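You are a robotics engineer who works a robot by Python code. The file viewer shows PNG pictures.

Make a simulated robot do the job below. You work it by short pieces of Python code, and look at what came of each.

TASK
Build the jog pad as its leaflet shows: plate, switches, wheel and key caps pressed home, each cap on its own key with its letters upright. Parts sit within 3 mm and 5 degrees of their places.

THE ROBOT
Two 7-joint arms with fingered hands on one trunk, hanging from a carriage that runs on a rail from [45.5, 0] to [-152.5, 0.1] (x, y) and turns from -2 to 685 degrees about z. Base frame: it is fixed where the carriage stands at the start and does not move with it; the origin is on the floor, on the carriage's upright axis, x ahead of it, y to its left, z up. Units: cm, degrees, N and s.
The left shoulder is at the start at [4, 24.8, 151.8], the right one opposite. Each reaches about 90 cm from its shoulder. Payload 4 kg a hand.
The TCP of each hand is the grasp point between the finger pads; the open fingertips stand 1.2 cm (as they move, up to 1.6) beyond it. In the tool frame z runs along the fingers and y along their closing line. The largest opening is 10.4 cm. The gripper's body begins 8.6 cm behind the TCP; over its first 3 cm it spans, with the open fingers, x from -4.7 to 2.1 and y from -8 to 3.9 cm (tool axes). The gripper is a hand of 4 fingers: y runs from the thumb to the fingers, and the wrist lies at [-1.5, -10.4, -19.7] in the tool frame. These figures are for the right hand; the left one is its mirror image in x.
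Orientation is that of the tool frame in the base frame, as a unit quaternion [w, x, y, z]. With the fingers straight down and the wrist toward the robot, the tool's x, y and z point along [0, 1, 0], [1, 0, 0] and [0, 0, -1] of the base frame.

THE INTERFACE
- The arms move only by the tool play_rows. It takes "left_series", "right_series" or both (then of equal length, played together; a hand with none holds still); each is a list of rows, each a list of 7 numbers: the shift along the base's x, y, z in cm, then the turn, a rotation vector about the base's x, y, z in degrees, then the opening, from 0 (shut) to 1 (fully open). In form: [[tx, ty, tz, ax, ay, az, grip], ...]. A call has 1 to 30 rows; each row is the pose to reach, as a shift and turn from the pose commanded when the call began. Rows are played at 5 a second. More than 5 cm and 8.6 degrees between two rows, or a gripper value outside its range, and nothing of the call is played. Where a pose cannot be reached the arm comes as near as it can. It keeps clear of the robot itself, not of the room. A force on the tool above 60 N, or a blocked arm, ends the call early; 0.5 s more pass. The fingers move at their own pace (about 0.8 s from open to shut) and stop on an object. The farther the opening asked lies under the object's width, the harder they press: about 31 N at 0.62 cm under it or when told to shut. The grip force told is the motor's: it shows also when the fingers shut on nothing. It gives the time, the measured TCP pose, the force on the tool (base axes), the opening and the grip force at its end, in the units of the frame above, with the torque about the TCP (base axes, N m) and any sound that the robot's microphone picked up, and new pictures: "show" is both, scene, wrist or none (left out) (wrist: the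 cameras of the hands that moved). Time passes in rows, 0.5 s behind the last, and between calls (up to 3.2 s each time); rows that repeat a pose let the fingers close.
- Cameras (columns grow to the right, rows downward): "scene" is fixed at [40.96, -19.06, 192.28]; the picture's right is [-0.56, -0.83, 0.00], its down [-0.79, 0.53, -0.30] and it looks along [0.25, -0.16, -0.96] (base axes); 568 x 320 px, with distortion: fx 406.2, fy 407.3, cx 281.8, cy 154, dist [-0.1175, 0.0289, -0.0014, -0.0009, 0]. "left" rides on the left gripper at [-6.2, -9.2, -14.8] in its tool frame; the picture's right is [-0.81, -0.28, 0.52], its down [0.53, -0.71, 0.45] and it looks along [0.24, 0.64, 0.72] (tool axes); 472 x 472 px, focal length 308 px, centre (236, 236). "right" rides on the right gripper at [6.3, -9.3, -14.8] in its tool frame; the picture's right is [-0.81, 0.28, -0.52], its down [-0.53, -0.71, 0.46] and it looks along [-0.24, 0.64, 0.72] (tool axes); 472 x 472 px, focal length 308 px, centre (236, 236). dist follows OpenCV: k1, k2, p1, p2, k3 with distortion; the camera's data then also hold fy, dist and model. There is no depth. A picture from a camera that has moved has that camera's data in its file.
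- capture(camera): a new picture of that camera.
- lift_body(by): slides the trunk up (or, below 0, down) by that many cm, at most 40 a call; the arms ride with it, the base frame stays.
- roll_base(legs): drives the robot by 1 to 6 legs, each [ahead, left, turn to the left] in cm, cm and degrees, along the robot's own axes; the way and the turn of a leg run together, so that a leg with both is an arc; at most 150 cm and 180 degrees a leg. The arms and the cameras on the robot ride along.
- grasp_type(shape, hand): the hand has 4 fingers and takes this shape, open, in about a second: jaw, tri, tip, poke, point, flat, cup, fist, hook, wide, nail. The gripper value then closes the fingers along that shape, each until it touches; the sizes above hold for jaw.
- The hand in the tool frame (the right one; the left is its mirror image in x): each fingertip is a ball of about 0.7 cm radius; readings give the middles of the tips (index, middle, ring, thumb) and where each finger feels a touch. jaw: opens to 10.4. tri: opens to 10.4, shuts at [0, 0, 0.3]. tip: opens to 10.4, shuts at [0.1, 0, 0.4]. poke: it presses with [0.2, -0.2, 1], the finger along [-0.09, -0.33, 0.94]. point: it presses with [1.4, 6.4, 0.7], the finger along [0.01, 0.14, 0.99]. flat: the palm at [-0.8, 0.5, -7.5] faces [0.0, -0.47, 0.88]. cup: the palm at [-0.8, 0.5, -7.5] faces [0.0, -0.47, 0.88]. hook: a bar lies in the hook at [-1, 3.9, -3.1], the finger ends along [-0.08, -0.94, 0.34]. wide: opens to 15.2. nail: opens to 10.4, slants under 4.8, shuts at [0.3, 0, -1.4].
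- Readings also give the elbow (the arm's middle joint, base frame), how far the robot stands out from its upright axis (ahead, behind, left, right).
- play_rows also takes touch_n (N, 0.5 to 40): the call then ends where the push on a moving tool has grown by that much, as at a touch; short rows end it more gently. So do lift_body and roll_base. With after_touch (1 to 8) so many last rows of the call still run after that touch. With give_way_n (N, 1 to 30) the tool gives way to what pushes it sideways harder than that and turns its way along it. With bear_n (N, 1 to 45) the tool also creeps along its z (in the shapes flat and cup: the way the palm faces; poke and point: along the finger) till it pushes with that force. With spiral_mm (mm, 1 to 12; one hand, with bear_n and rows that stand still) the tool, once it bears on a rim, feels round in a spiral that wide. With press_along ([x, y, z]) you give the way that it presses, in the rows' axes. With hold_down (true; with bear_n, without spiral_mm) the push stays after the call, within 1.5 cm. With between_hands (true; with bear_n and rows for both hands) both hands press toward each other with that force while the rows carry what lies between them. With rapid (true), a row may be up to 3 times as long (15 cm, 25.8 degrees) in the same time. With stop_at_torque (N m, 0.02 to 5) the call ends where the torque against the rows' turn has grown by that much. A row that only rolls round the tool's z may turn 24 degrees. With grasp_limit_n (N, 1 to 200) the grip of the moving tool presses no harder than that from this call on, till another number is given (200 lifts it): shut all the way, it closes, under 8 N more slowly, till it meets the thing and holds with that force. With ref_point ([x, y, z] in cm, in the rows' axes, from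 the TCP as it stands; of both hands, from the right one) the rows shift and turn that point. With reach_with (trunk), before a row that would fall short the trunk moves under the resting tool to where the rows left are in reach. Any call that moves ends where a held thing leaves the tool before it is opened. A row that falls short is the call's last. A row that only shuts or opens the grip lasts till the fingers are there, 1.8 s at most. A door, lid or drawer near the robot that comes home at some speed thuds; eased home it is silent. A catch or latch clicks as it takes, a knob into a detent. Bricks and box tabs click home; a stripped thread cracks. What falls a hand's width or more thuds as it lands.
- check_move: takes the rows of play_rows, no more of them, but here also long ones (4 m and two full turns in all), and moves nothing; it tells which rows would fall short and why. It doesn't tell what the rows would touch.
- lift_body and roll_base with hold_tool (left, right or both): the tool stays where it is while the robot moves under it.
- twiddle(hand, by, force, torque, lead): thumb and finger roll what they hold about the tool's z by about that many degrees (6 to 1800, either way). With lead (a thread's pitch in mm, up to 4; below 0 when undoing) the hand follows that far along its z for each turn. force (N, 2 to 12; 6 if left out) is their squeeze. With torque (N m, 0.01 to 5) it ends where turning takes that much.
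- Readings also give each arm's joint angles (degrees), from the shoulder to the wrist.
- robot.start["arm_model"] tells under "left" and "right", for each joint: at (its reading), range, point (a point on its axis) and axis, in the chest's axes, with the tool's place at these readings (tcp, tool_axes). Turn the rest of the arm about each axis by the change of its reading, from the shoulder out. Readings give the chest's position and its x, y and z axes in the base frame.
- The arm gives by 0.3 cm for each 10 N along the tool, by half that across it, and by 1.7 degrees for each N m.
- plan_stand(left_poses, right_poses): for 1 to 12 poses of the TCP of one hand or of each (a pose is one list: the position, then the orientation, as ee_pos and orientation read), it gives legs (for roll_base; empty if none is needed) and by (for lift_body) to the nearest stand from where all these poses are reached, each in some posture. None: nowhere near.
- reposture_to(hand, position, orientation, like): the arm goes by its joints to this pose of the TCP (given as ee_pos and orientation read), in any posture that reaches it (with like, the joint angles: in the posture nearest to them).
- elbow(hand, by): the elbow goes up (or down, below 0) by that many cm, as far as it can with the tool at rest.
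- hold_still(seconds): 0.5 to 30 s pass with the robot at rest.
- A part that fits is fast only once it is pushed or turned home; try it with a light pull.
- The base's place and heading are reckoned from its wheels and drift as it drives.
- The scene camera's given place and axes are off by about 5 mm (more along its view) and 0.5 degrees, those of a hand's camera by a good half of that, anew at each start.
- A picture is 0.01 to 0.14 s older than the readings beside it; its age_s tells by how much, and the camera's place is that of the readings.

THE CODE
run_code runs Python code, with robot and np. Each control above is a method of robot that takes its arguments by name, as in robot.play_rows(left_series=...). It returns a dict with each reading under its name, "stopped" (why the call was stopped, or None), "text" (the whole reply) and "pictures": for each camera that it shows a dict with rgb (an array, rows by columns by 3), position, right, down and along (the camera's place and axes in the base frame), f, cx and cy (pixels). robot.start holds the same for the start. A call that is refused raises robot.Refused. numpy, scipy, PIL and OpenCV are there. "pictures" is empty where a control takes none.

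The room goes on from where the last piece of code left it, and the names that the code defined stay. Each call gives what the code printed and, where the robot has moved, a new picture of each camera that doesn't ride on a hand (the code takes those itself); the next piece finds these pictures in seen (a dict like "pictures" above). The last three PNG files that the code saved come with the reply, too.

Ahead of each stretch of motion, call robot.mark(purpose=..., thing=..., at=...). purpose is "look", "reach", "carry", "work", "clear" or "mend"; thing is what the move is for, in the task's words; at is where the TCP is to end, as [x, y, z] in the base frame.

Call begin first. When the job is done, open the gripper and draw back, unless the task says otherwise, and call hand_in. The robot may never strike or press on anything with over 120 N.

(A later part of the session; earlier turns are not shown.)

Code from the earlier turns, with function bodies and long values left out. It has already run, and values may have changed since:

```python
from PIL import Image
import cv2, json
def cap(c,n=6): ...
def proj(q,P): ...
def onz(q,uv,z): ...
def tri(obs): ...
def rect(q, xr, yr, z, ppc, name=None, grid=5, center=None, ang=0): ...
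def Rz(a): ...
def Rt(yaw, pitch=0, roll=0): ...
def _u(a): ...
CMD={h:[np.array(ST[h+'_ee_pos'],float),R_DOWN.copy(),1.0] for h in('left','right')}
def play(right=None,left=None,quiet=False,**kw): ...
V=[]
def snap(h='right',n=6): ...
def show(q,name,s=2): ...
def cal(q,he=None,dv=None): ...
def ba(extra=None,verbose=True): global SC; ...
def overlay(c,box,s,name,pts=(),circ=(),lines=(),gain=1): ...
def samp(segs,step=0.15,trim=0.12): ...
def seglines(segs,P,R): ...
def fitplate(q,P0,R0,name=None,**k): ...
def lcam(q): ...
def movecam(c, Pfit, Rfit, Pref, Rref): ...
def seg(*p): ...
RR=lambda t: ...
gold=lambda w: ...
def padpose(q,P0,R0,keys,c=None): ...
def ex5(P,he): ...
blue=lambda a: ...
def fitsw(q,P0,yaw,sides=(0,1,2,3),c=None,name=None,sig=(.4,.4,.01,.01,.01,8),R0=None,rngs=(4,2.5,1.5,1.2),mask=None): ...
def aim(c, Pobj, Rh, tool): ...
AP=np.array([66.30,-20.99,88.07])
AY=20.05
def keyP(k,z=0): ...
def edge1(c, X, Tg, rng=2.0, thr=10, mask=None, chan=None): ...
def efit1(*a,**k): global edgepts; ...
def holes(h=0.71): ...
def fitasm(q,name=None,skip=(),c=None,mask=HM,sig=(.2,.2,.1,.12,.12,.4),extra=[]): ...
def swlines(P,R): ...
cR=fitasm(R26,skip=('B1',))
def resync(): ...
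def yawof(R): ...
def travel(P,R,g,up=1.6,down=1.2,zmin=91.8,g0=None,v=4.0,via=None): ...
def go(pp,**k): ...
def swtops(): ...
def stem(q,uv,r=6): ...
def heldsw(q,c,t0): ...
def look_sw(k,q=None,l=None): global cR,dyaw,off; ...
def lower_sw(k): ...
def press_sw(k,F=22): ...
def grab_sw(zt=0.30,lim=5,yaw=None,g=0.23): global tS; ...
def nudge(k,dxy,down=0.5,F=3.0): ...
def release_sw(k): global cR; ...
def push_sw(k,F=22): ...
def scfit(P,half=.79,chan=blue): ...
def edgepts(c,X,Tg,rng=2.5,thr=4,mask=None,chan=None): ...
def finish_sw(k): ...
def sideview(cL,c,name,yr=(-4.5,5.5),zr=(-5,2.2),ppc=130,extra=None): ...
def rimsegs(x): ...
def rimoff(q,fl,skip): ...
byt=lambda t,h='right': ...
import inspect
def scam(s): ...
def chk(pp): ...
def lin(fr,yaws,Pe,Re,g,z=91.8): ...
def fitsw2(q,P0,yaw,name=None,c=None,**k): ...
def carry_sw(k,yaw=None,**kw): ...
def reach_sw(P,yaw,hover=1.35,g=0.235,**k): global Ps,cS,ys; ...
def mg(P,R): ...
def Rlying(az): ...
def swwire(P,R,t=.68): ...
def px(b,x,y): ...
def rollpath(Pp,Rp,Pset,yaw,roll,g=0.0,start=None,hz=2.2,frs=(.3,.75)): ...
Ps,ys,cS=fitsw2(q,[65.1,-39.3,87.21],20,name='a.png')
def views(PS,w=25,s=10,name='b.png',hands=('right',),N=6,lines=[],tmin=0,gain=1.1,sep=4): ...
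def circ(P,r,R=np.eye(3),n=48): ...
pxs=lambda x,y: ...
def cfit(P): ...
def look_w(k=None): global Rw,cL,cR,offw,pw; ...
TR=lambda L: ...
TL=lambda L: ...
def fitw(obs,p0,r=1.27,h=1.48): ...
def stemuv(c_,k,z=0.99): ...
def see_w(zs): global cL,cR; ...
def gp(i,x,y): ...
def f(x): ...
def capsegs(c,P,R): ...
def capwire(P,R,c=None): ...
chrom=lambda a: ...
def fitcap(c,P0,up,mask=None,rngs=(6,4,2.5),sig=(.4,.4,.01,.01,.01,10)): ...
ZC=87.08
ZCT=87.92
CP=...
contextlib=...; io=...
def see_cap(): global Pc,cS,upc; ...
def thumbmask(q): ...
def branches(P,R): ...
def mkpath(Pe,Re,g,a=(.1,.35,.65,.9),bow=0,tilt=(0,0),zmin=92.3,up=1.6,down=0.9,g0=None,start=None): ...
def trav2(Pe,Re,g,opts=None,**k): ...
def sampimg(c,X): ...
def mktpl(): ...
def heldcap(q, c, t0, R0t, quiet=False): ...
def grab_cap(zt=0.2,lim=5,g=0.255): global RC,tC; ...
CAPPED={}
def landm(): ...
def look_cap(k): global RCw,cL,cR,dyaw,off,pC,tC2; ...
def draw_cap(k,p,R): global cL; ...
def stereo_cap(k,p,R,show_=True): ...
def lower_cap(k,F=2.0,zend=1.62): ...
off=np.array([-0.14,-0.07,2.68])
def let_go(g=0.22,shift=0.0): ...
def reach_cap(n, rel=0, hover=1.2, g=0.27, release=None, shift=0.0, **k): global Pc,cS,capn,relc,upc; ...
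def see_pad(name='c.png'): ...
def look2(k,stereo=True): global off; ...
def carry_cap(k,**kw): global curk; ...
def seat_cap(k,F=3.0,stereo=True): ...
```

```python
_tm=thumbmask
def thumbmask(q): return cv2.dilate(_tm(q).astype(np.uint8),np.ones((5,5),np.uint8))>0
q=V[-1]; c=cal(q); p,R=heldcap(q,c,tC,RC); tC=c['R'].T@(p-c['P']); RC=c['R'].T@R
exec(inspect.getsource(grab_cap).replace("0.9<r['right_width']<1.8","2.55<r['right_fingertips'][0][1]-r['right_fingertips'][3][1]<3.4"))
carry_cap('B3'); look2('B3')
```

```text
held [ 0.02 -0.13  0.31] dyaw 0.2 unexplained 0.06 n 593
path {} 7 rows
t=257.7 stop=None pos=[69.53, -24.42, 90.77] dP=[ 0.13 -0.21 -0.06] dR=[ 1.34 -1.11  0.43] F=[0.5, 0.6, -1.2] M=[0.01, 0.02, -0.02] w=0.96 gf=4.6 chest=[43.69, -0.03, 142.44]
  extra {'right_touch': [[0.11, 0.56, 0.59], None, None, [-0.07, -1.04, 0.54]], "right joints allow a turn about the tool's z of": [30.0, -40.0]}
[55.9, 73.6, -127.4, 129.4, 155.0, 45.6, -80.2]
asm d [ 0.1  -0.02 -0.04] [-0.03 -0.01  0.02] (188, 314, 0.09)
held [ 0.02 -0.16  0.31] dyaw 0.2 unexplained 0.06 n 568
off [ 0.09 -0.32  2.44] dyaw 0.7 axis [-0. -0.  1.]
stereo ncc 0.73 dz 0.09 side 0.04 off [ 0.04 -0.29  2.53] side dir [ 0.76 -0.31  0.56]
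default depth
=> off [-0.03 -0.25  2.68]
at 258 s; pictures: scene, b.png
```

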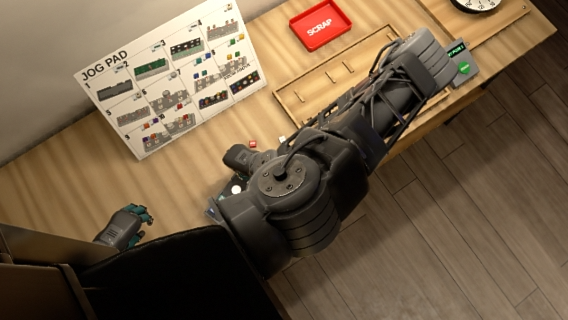

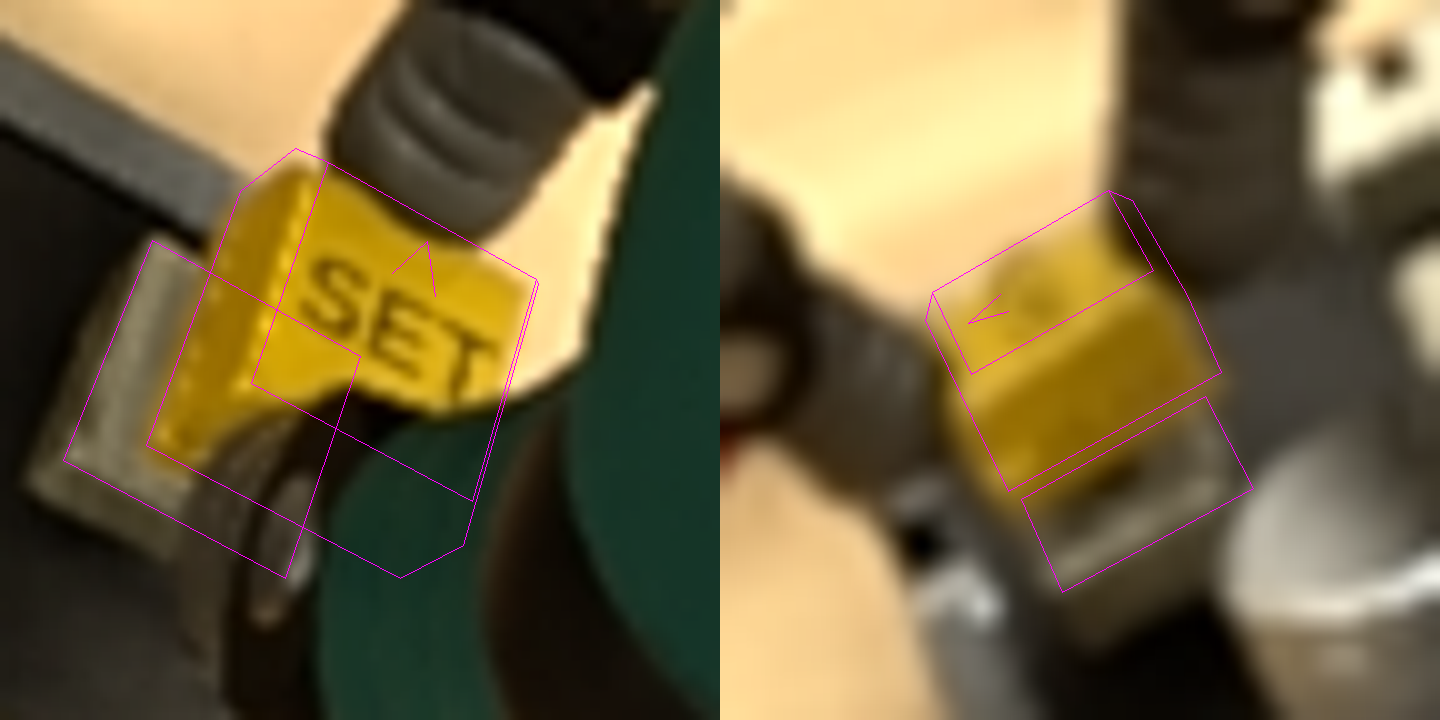

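```python
def look2(k,stereo=True):
    global off
    look_cap(k); q=[x for x in V if x['hand']=='right'][-1]; dz=0.14+cal(q)['P'][2]-cR['P'][2]
    p2,b=stereo_cap(k,pC,RCw) if stereo else (None,(0,0))
    if b[0]>0.85: dz=0.75*b[1]+0.25*dz
    elif b[0]>0.65 and abs(b[1]-dz)<0.15: dz=(dz+b[1])/2
    rr=_u(cR['position']-pC); p2=pC+rr/rr[2]*dz
    off=Rz(-AY)@(p2-keyP(k))-[-0.015,0.03,0]; print('dz %.2f => off'%dz,off); draw_cap(k,p2,RCw)
off=np.array([0.05,-0.30,2.54]); seat_cap('B3')
```

```text
t=259.8 stop=stopped in row 7 (right hand): the force on the tool changed by as much as was asked; the commanded pose now lies on the row's line, as far along as the tool got pos=[69.37, -24.19, 90.31] dP=[0. 0. 0.] dR=[ 1.42 -1.18  0.48] F=[0.5, -0.9, 2.6] M=[0.03, -0.04, -0.05] w=0.89 gf=4.7 chest=[43.71, -0.06, 142.44]
  extra {'right_touch': [[0.1, 0.66, 0.76], None, None, [0.06, -0.94, 0.51]], "right joints allow a turn about the tool's z of": [30.0, -50.0], 'heard': 'snap', 'stopped in row 7 (right hand)': "the force on the tool changed by as much as was asked; the commanded pose now lies on the row's line, as far along as the tool got"}
asm d [-0.03 -0.05 -0.03] [0.01 0.02 0.03] (197, 314, 0.08)
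held [ 0.02 -0.16  0.31] dyaw -2.0 unexplained 0.06 n 569
off [ 0.08 -0.    1.93] dyaw -2.0 axis [-0.01 -0.    1.  ]
stereo ncc 0.73 dz 0.05 side -0.02 off [0.06 0.02 1.97] side dir [ 0.76 -0.33  0.57]
dz 0.07 => off [ 0.05 -0.    2.  ]
snap True
at 260 s; pictures: scene, b.png
```

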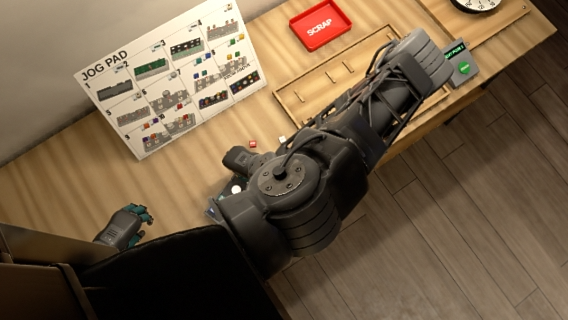

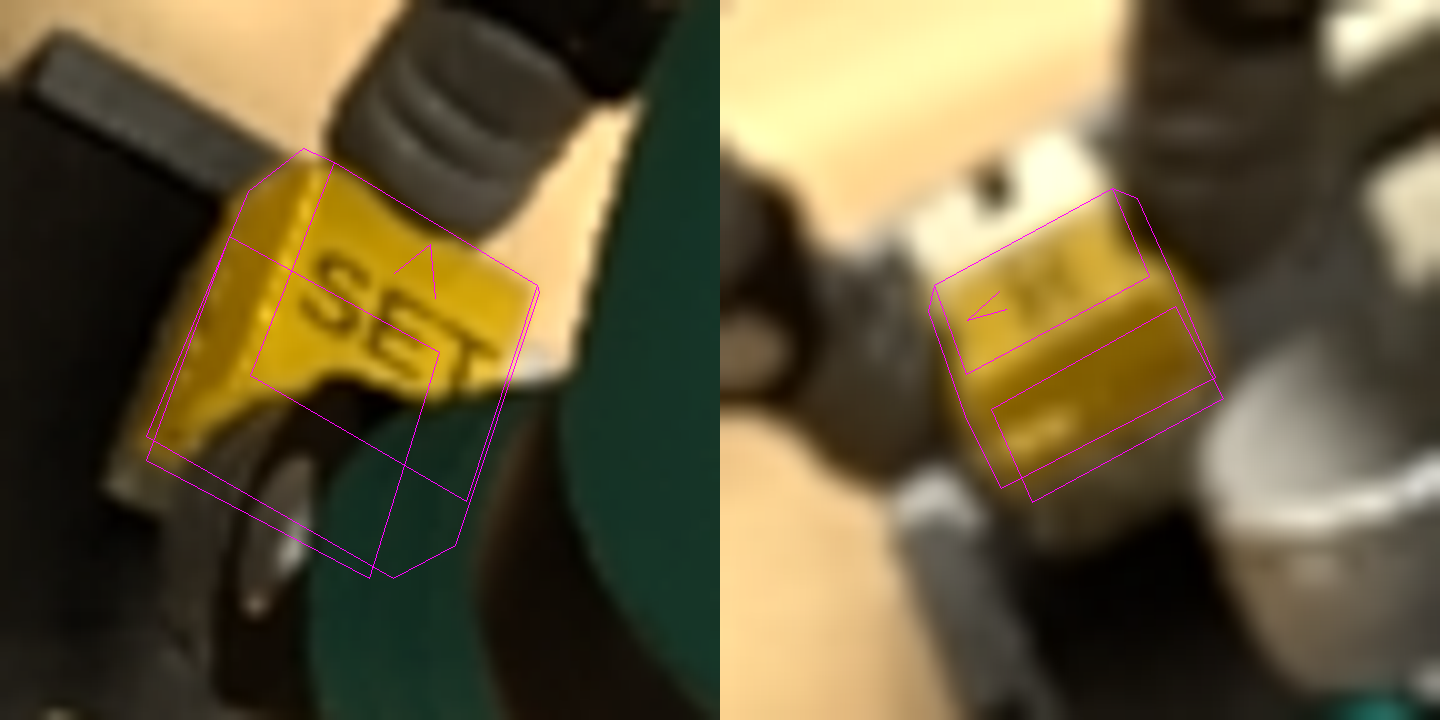

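```python
Pe=CP['green'][0]+[0,0,1.2]
try:
    pp=trav2(Pe,Rt(-78.3,1),.27,zmin=92.3); ok=True
except RuntimeError as e: print(e); ok=False
if ok: q=reach_cap('green',release=0.225); see_pad()
```

```text
path {} 15 rows
path {} 15 rows
t=261.1 stop=None pos=[69.28, -24.1, 90.2] dP=[-0.09  0.09 -0.11] dR=[ 1.33 -1.11  0.48] F=[-0.2, -0.1, -0.1] M=[0.02, 0.01, 0.03] w=2.33 gf=0.1 chest=[43.69, -0.04, 142.44]
  extra {'left_mean force': [-0.12, 0.13, -0.05], 'right_mean force': [0.65, -0.22, 0.51], "right joints allow a turn about the tool's z of": [30.0, -50.0]}
path {} 15 rows
t=264.8 stop=None pos=[58.9, -34.44, 88.09] dP=[-0.01 -0.03 -0.19] dR=[-1.19 -1.5   0.19] F=[0.0, -0.2, -1.0] M=[0.0, -0.02, 0.01] w=2.64 gf=0.0 chest=[43.69, -0.05, 142.43]
  extra {"right joints allow a turn about the tool's z of": [80.0, -130.0]}
[-41.1, 50.4, -30.9, 127.7, 161.8, 92.3, -43.9]
green [ 59.03 -34.58  87.08] -78.5 (27, 44, 0.15) tool [0.03 0.12 1.04] hand yaw -77.9
at 265 s; pictures: scene, a.png, c.png
```

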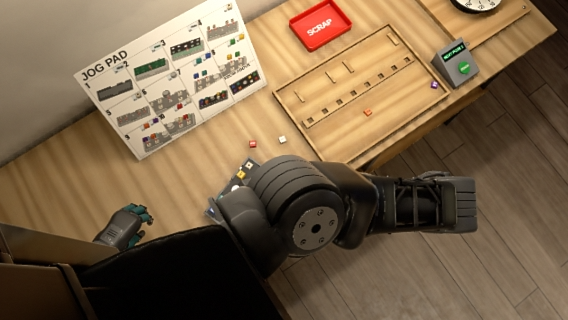

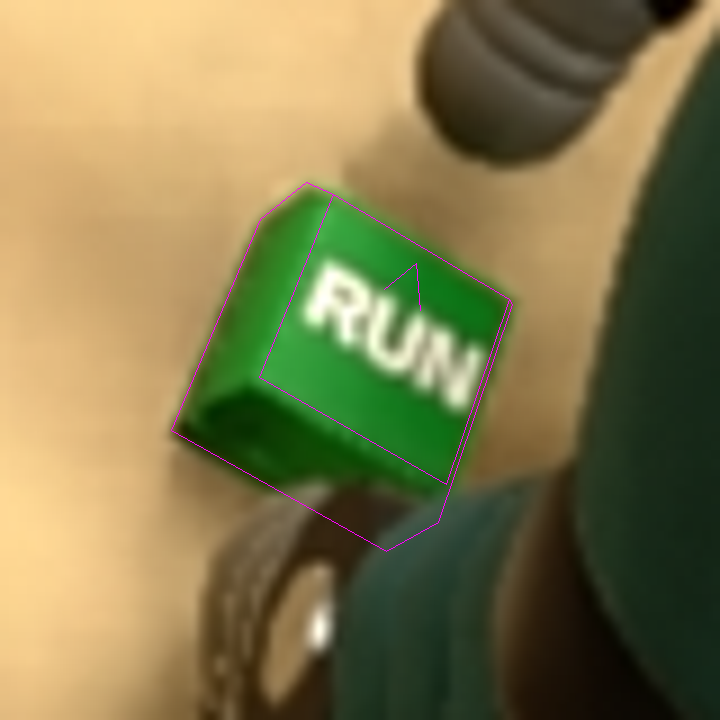

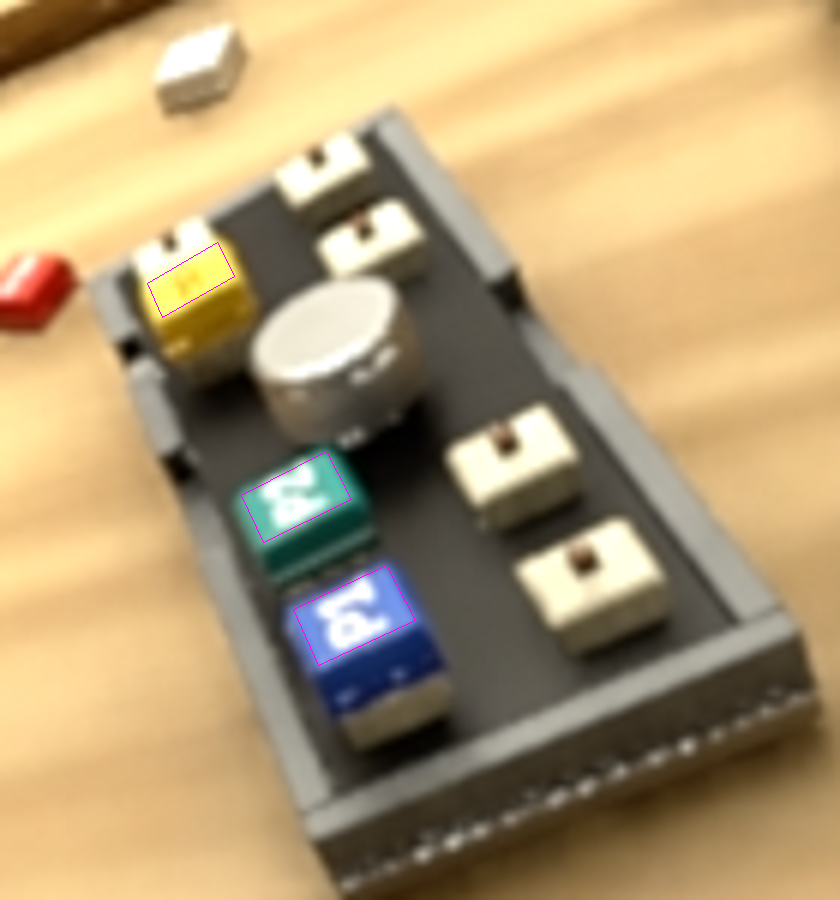

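```python
if grab_cap(zt=0.2):
    carry_cap('B4'); look2('B4')
```

```text
t=267.1 stop=None pos=[58.94, -34.38, 87.3] dP=[-0.03  0.21 -0.14] dR=[-0.97 -1.46  0.28] F=[0.2, -0.5, 0.6] M=[-0.01, 0.0, -0.02] w=1.13 gf=5.2 chest=[43.71, -0.03, 142.25]
  extra {'right_touch': [[0.02, 0.8, 0.52], None, None, [0.0, -0.99, 0.42]], "right joints allow a turn about the tool's z of": [80.0, -130.0]}
expected [-0.04  0.18  0.23] [0.1, 1.3, 0.4] [-0.01, -1.66, 0.3]
held [ 0.04 -0.12  0.23] dyaw 1.2 unexplained 0.01 n 714
ok True
path {} 15 rows
t=270.8 stop=None pos=[70.45, -27.28, 90.61] dP=[-0.1   0.13 -0.13] dR=[ 1.41 -1.01  0.31] F=[0.4, 0.1, -0.4] M=[-0.01, 0.02, -0.01] w=1.1 gf=4.5 chest=[43.73, -0.16, 142.55]
  extra {'right_touch': [[-0.02, 0.78, 0.56], None, None, [0.0, -1.07, 0.5]], "right joints allow a turn about the tool's z of": [140.0, -10.0]}
[-14.0, 77.0, -51.0, 127.2, 163.3, 34.6, -101.5]
asm d [-0.04 -0.1  -0.03] [-0.12 -0.02  0.1 ] (136, 282, 0.09)
held [ 0.07 -0.16  0.23] dyaw -0.2 unexplained 0.01 n 700
off [0.16 0.18 2.35] dyaw 0.0 axis [-0.  0.  1.]
stereo ncc 0.96 dz 0.09 side 0.04 off [0.1  0.22 2.44] side dir [ 0.77 -0.29  0.56]
dz 0.10 => off [0.11 0.19 2.45]
at 271 s; pictures: scene, a.png, b.png
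```

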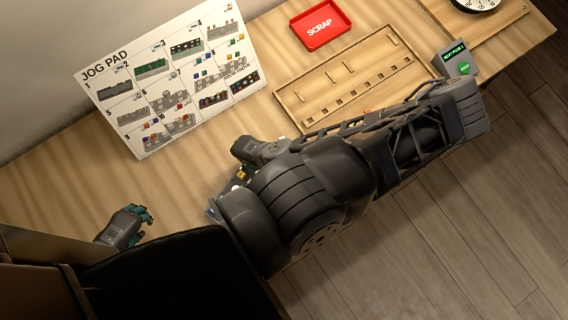

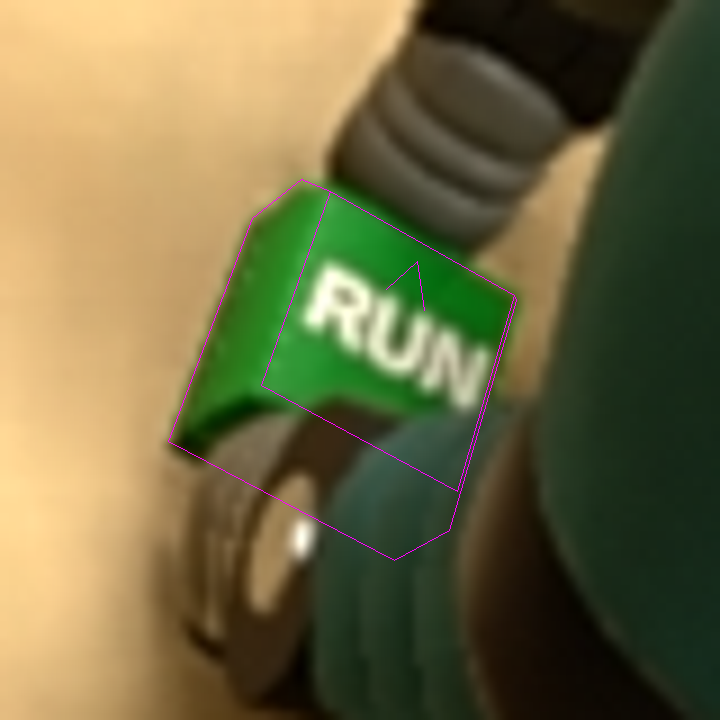

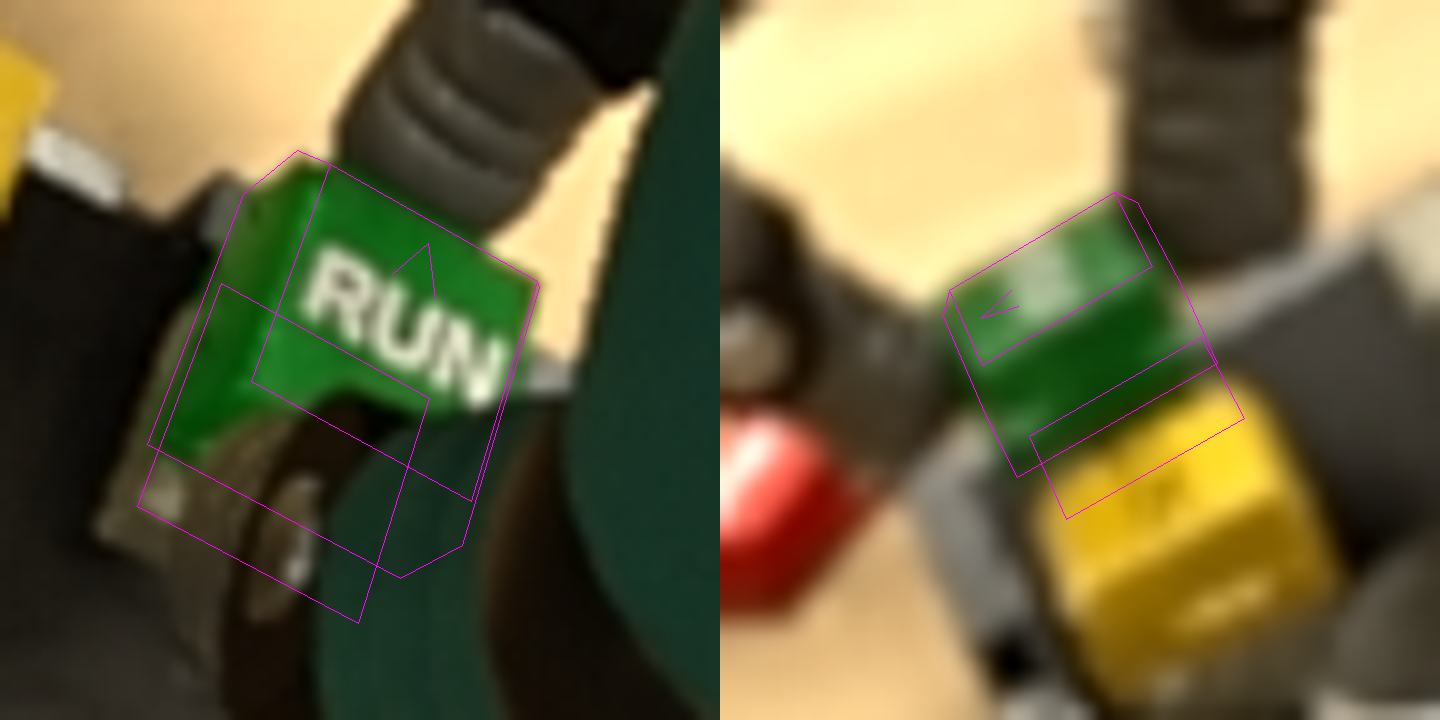

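```python
seat_cap('B4')
```

```text
t=272.9 stop=stopped in row 7 (right hand): the force on the tool changed by as much as was asked; the commanded pose now lies on the row's line, as far along as the tool got pos=[70.46, -27.47, 90.23] dP=[0. 0. 0.] dR=[ 1.4  -1.01  0.22] F=[1.2, 2.4, 1.9] M=[0.03, 0.03, 0.01] w=1.07 gf=5.0 chest=[43.74, -0.13, 142.55]
  extra {'right_touch': [[-0.02, 0.82, 0.49], None, None, [0.06, -1.11, 0.56]], "right joints allow a turn about the tool's z of": [140.0, -10.0], 'heard': 'snap', 'stopped in row 7 (right hand)': "the force on the tool changed by as much as was asked; the commanded pose now lies on the row's line, as far along as the tool got"}
asm d [-0.11 -0.02  0.02] [-0.13 -0.02  0.05] (131, 282, 0.09)
held [ 0.12 -0.08  0.23] dyaw -1.2 unexplained 0.01 n 542
off [ 0.07 -0.01  1.84] dyaw -1.0 axis [-0.  0.  1.]
stereo ncc 0.95 dz 0.17 side 0.01 off [-0.03  0.05  2.01] side dir [ 0.77 -0.3   0.57]
dz 0.17 => off [-0.02  0.02  2.01]
snap True
at 273 s; pictures: scene, b.png
```

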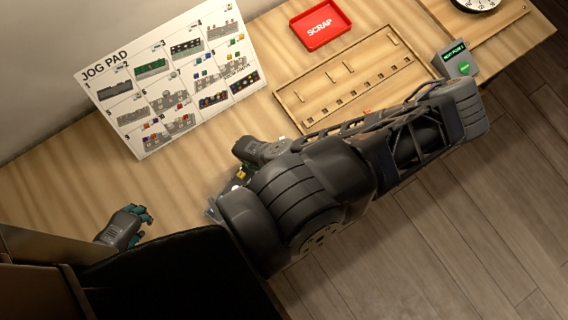

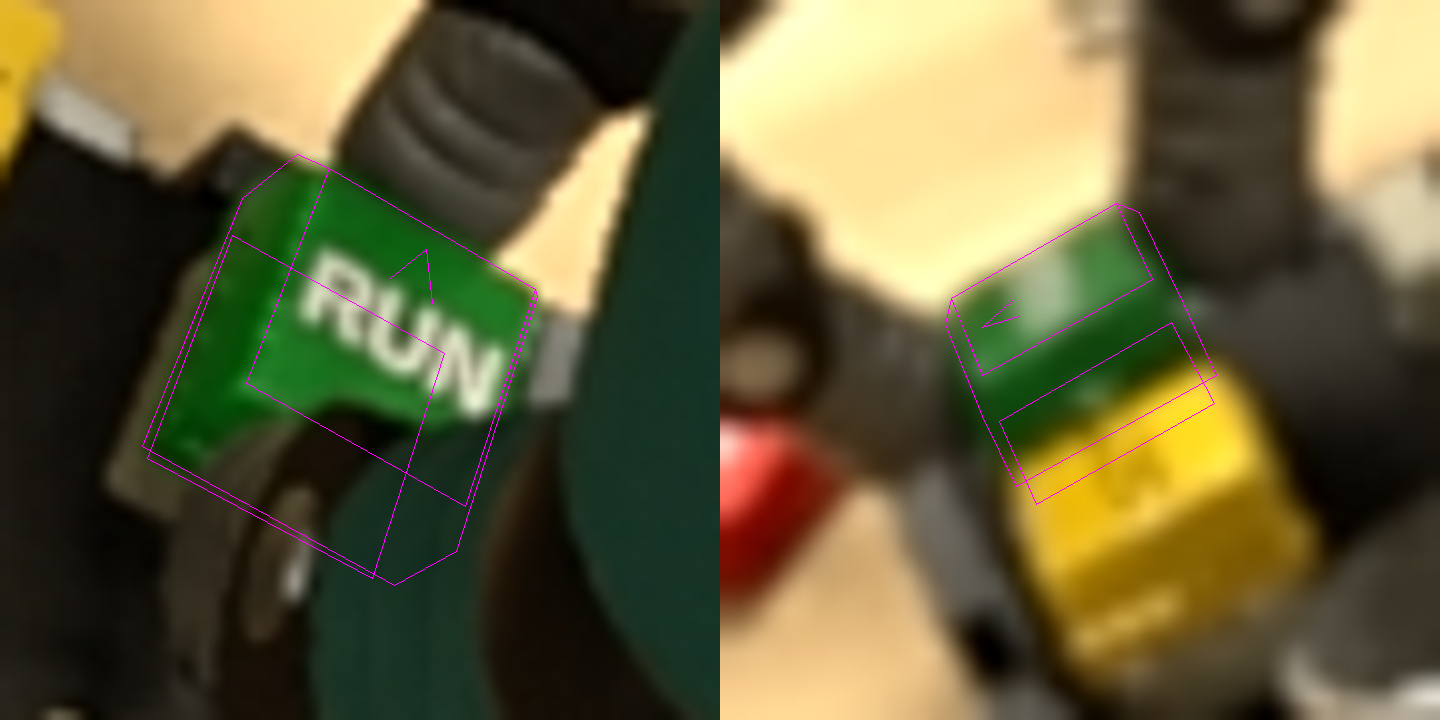

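```python
ims=[]
for t,k in((237.3,'B1'),(248.6,'B2'),(272.9,'B4')):
    l=[q for q in V if q['hand']=='left' and abs(q['t']-t)<.15][-1]; cl=movecam(lcam(l),AP+[0.07,0.03,-0.02],Rz(AY),AP,Rz(AY))
    p=keyP(k,1.97); ls=capwire(p,Rz(AY),cl)
    for dx in(3.17,3.39,-3.17):
        pp_=p+Rz(AY)@[dx,0,0]; prof=np.array([[-.875,0,-1],[-.875,0,-.26],[-.74,0,0],[.74,0,0],[.875,0,-.26],[.875,0,-1]]); ls.append(pp_+prof@Rz(AY).T)
    u,v=proj(cl,p)[0].round().astype(int); ims.append(overlay(cl,(u-45,v-40,u+40,v+45),7,'b.png',lines=ls,gain=1.8))
im=Image.new('RGB',(1800,600)); [im.paste(x,(600*i,0)) for i,x in enumerate(ims)]; im.save('b.png')
s=cap('scene',10); sc=scam(s); rect(sc,(58,65),(-88.5,-81.5),87.9,90,'a.png',grid=1)
with contextlib.redirect_stdout(io.StringIO()): pass
for q in V:
    if q['hand']=='right' and 200<q['t']<206:
        c=cal(q); print(q['t'],proj(c,[61.3,-85,87.9]))
```

```text
203.6 [[275.24 488.14]]
205.7 [[298.06 496.08]]
at 273 s; pictures: b.png, a.png
```

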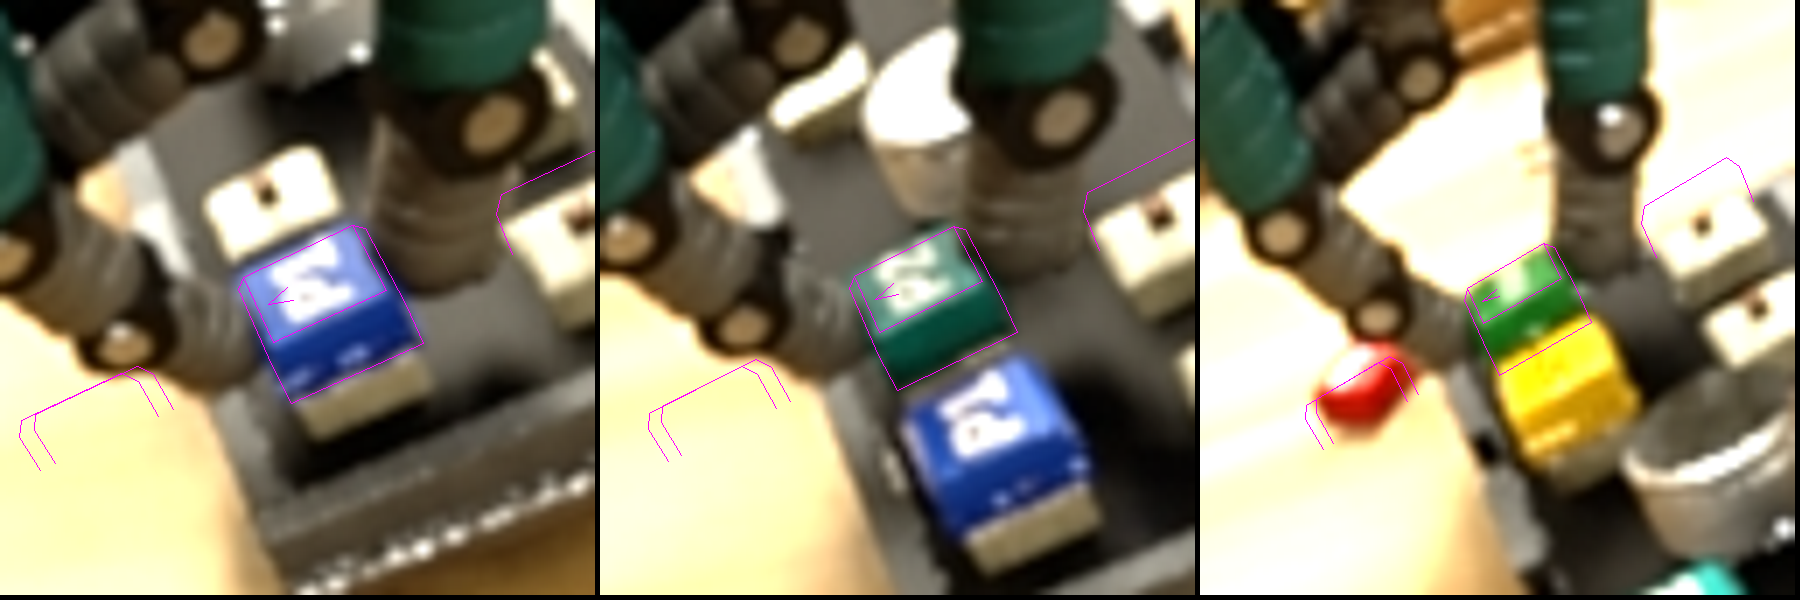

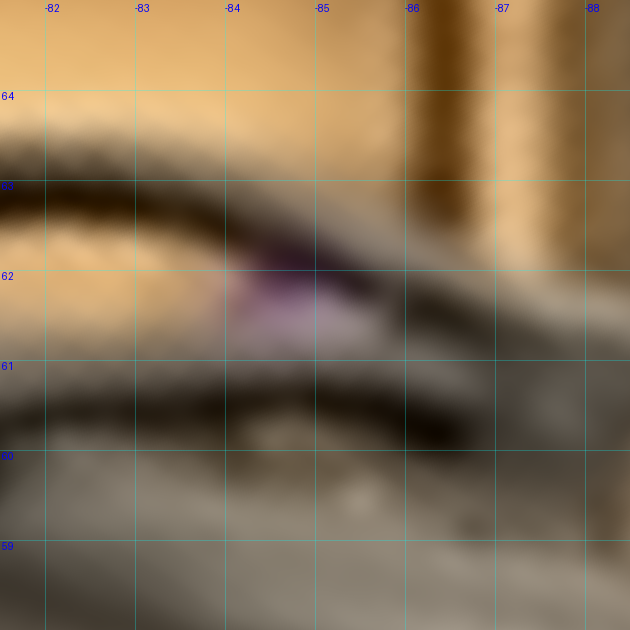

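```python
for (t,k),xy in zip(((237.3,'B1'),(248.6,'B2'),(272.9,'B4')),((120,345),(742-600,325),(1378-1200,316))):
    l=[q for q in V if q['hand']=='left' and abs(q['t']-t)<.15][-1]; cl=movecam(lcam(l),AP+[0.07,0.03,-0.02],Rz(AY),AP,Rz(AY))
    p=keyP(k,1.97); u,v=proj(cl,p)[0].round().astype(int); uv=np.array([u-45+xy[0]/7,v-40+xy[1]/7])
    a=Rz(-AY)@(cl['position']-p); b=Rz(-AY)@(onz(cl,uv,p[2])-p); d=b-a
    for yy in(0.55,0.75):
        J=(a+d*(yy-a[1])/d[1])[[0,2]]; B=np.array([1.45,-0.27]); out=[]
        for dx in(3.17,3.39):
            for Cn in(np.array([dx-.74,0]),np.array([dx-.875,-.26])):
                s=np.clip((Cn-B)@(J-B)/((J-B)@(J-B)),0,1); out.append(round(float(np.linalg.norm(Cn-B-s*(J-B))-0.68),2))
        print(k,yy,'DIP',J,out)
rect(SC,(58,65),(-88.5,-81.5),87.9,90,'a.png',grid=1)
```

```text
B1 0.55 DIP [2.43 0.93] [-0.09, -0.03, 0.08, 0.14]
B1 0.75 DIP [2.41 1.1 ] [-0.03, 0.01, 0.15, 0.19]
B2 0.55 DIP [2.32 1.07] [-0.0, 0.02, 0.18, 0.21]
B2 0.75 DIP [2.3  1.22] [0.04, 0.05, 0.23, 0.24]
B4 0.55 DIP [2.24 1.1 ] [0.03, 0.05, 0.22, 0.24]
B4 0.75 DIP [2.23 1.2 ] [0.06, 0.06, 0.25, 0.26]
at 273 s; pictures: a.png
```

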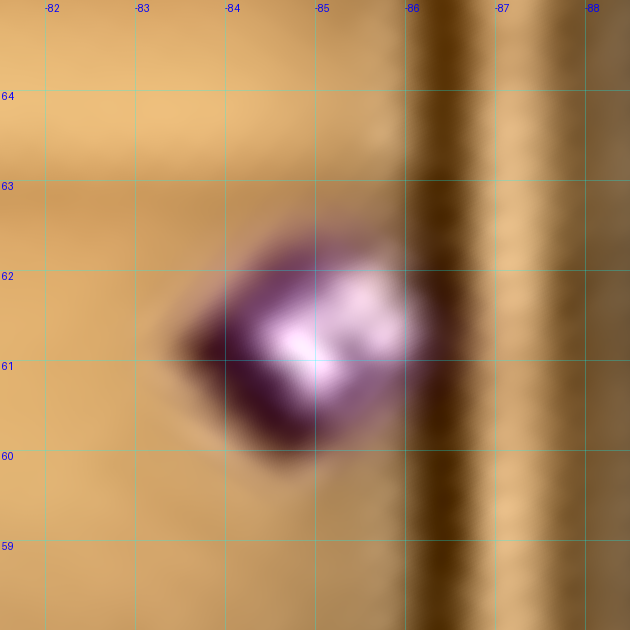

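```python
qa=[q for q in V if q['hand']=='right' and abs(q['t']-145.1)<.1][0]; qb=[q for q in V if q['hand']=='right' and abs(q['t']-203.6)<.1][0]; ca,cb=cal(qa),cal(qb)
print('bottom back-left',onz(ca,np.array([637,205])/2,86.08))
print(tri([(ca,np.array([697,152])/2),(cb,np.array([848,853])/2)]))
print(tri([(ca,np.array([660,175])/2),(cb,np.array([697,857])/2)]))
overlay(SC,(415,25,495,105),10,'a.png',lines=[np.array([[57,-89.5,86.08],[68,-89.5,86.08],[68,-89.5,96]])],gain=1.3)
overlay(ca,(300,50,440,190),6,'b.png',lines=[np.array([[57,-89.5,86.08],[68,-89.5,86.08],[68,-89.5,96]])],gain=1.3)
overlay(cb,(230,380,472,472),5,'c.png',lines=[np.array([[63,-89.5,86.08],[68,-89.5,86.08],[68,-89.5,96]]),np.array([[62,-86.7,88.06],[72,-86.7,88.06]])]+capwire(np.array([61.3,-85.2,87.92]),Rz(40),cb),gain=1.3)
```

```text
bottom back-left [  67.45 -101.25   86.08]
(array([ 70.6 , -94.11,  91.44]), [2.22, 2.22])
(array([ 70.18, -93.37,  88.  ]), [4.02, 4.02])
at 273 s; pictures: a.png, b.png, c.png
```

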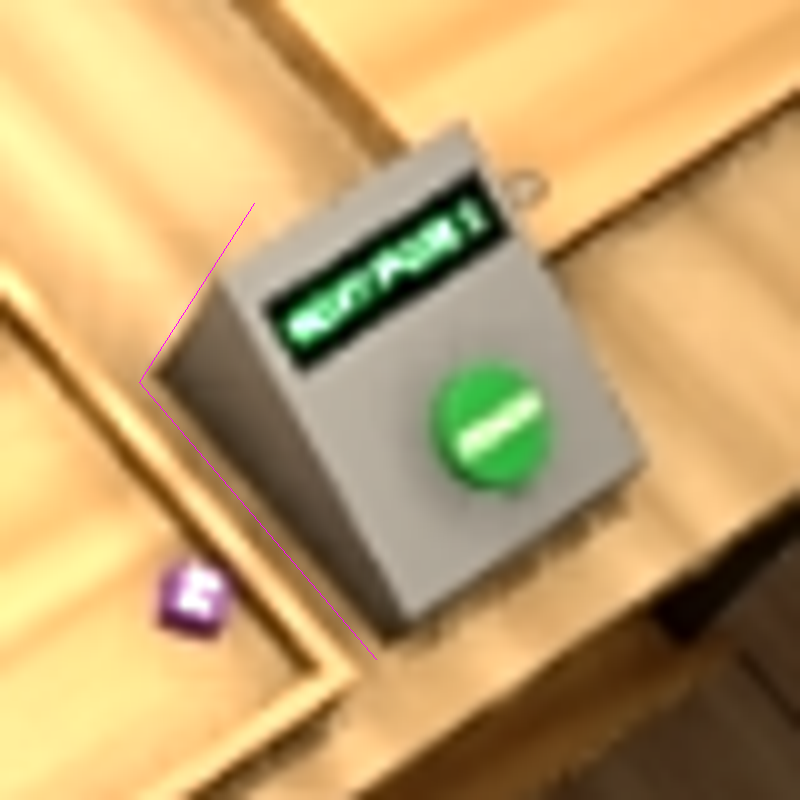

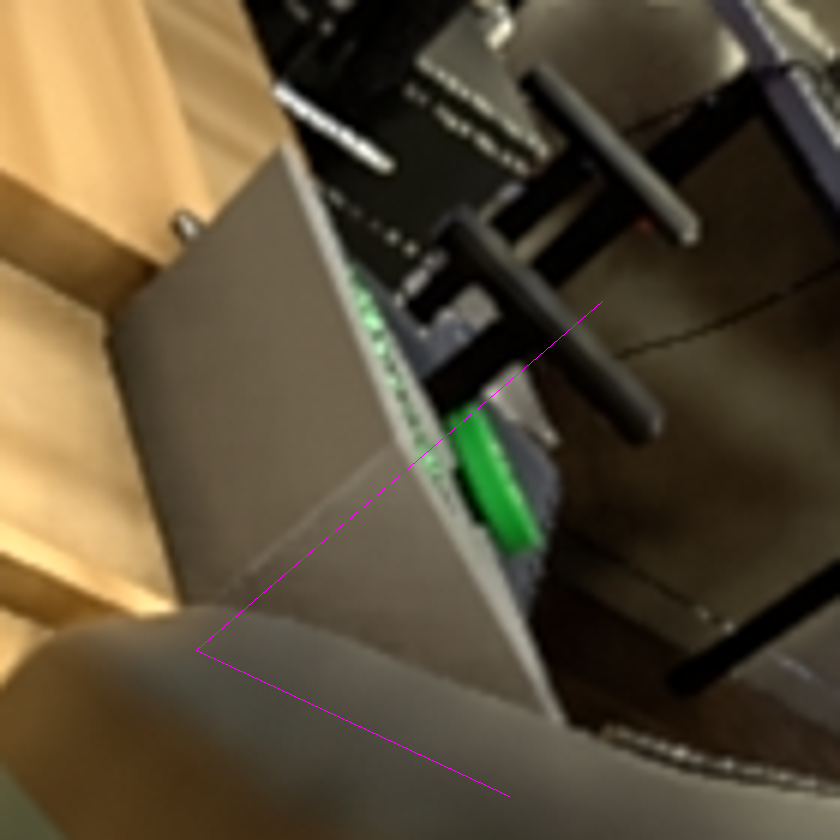

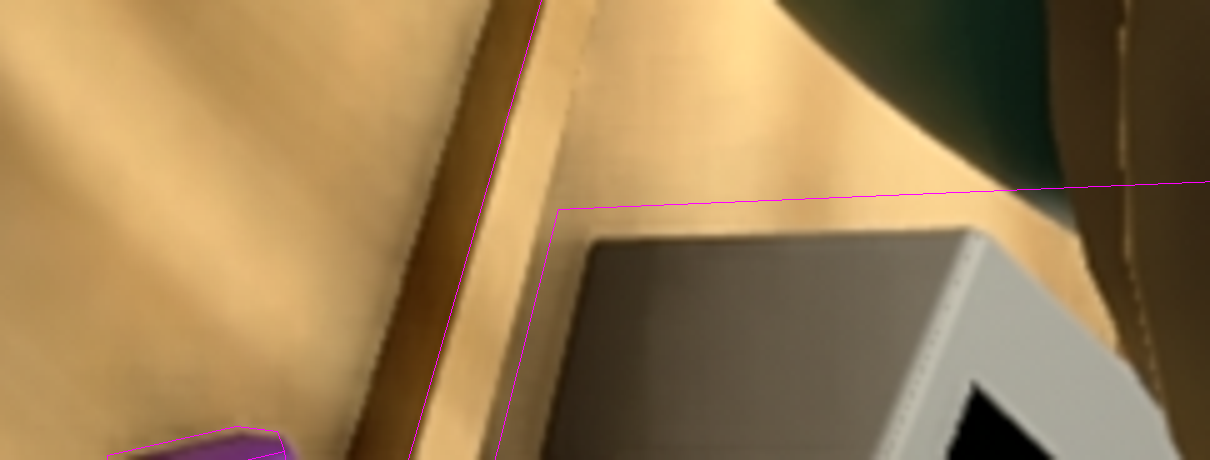

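```python
CP['purple']=(np.array([61.3,-85.3,ZCT]),40.0)
try:
    pp=trav2(CP['purple'][0]+[0,0,1.65],Rt(-50,1),.27,zmin=92.3); ok=True
except RuntimeError as e: print(e); ok=False
if ok:
    q=reach_cap('purple',rel=-90,hover=1.65,release=0.225); show(q,'b.png'); see_pad()
```

```text
path {} 17 rows
path {} 17 rows
t=274.2 stop=None pos=[70.38, -27.65, 90.23] dP=[-0.08 -0.18  0.  ] dR=[ 1.4  -1.01  0.22] F=[0.2, -0.2, 0.1] M=[-0.01, 0.0, -0.01] w=2.26 gf=0.1 chest=[43.72, -0.15, 142.55]
  extra {'left_mean force': [0.13, -0.39, -0.16], 'right_mean force': [0.02, 0.89, 0.72], "right joints allow a turn about the tool's z of": [140.0, -10.0]}
path {} 17 rows
t=278.1 stop=None pos=[61.33, -85.43, 89.34] dP=[ 0.03 -0.13 -0.23] dR=[-0.37 -1.72  0.12] F=[-0.3, 0.5, -0.2] M=[0.03, -0.02, 0.01] w=2.51 gf=0.0 chest=[43.71, -0.14, 142.55]
  extra {"right joints allow a turn about the tool's z of": [0.0, -30.0]}
[-14.0, 84.4, -62.9, 52.1, 67.8, 14.6, 70.7]
purple [ 61.4  -85.27  87.92] 39.0 (22, 44, 0.29) tool [ 0.09 -0.11  1.45] hand yaw -49.8
at 278 s; pictures: scene, a.png, b.png, c.png
```

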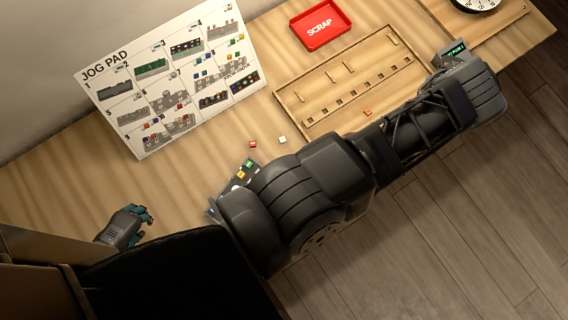

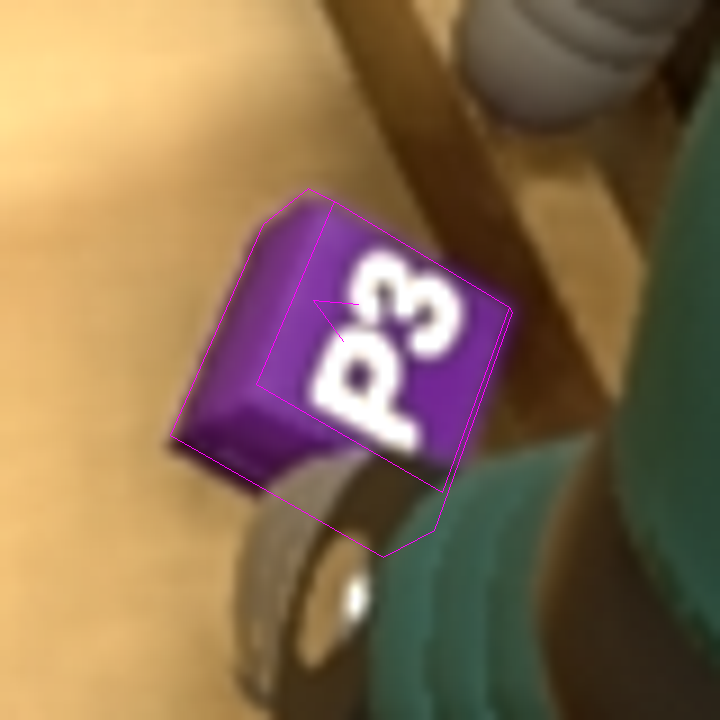

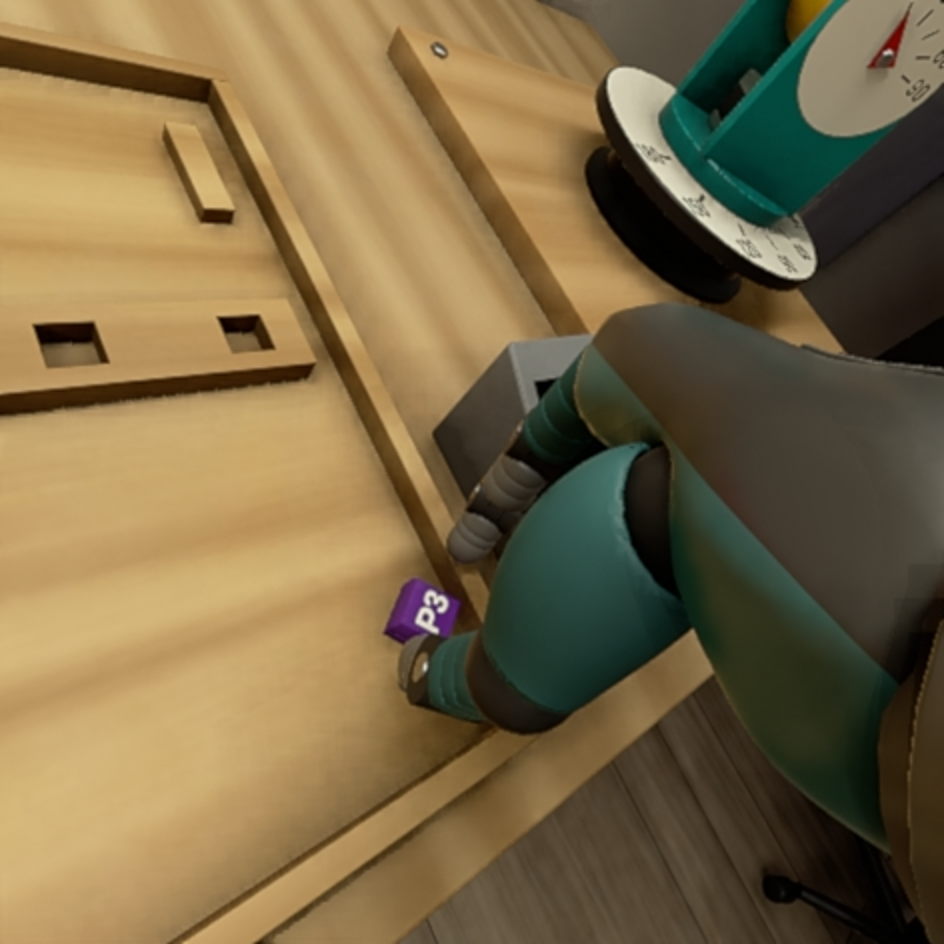

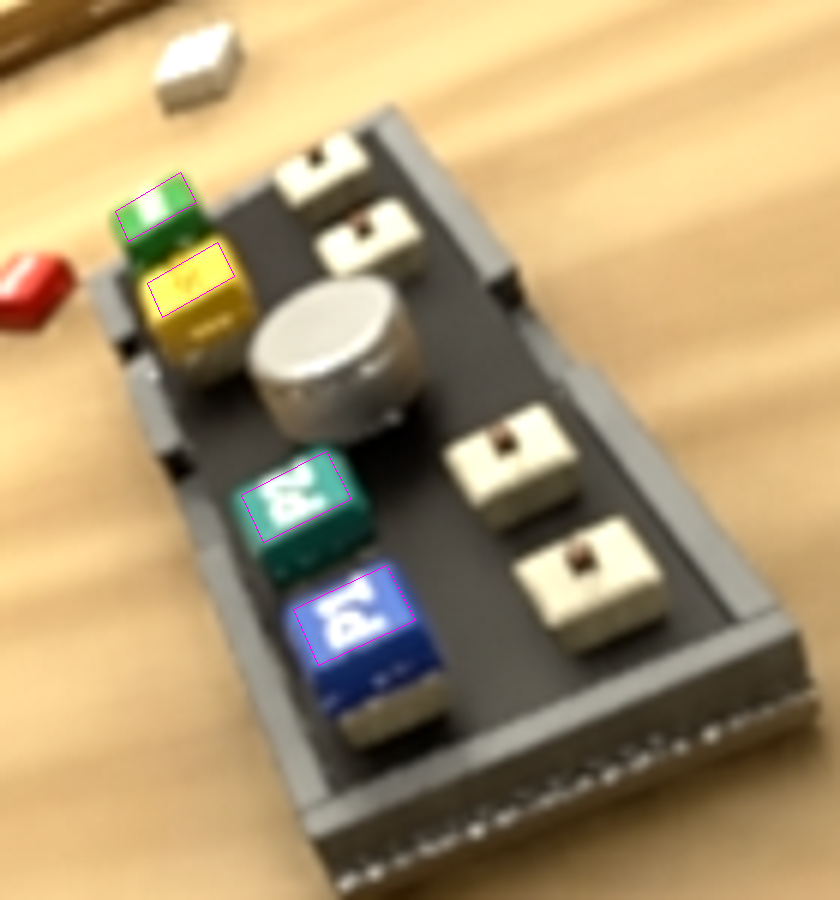

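```python
Rh=CMD['right'][1]; Pt=aim(cS,Pc,Rh,[0.0,-0.03,1.55])
robot.mark(purpose='work',thing='purple key cap',at=[61.4,-83.2,89.1])
r=play([[Pt,Rh,0.0]]+[[Pt-[0,0,z],Rh,0] for z in(0.12,0.25,0.38,0.5,0.6)],touch_n=1.5,grasp_limit_n=10)
q=snap(n=4); c=cal(q); print(c['P'],c['R'].T@(Pc-c['P']),r['right_fingertips']); u,v=proj(c,Pc)[0].round().astype(int); overlay(c,(u-40,v-40,u+40,v+40),9,'a.png',lines=capwire(Pc,Rz(upc),c),gain=1.3)
```

```text
t=280.1 stop=stopped in row 6 (right hand): the force on the tool changed by as much as was asked; the commanded pose now lies on the row's line, as far along as the tool got pos=[61.43, -85.3, 89.08] dP=[0. 0. 0.] dR=[-0.33 -1.83  0.12] F=[-0.1, -0.2, 0.0] M=[-0.01, 0.01, -0.01] w=0.0 gf=8.7 chest=[43.72, -0.16, 142.55]
  extra {"right joints allow a turn about the tool's z of": [0.0, -30.0], 'stopped in row 6 (right hand)': "the force on the tool changed by as much as was asked; the commanded pose now lies on the row's line, as far along as the tool got"}
[ 61.42 -85.3   89.12] [-0.02 -0.05  1.2 ] [[0.13, 0.34, 0.39], [-0.94, -0.32, -5.4], [-2.5, -0.66, -6.08], [-0.08, -0.7, 0.32]]
at 280 s; pictures: scene, a.png
```

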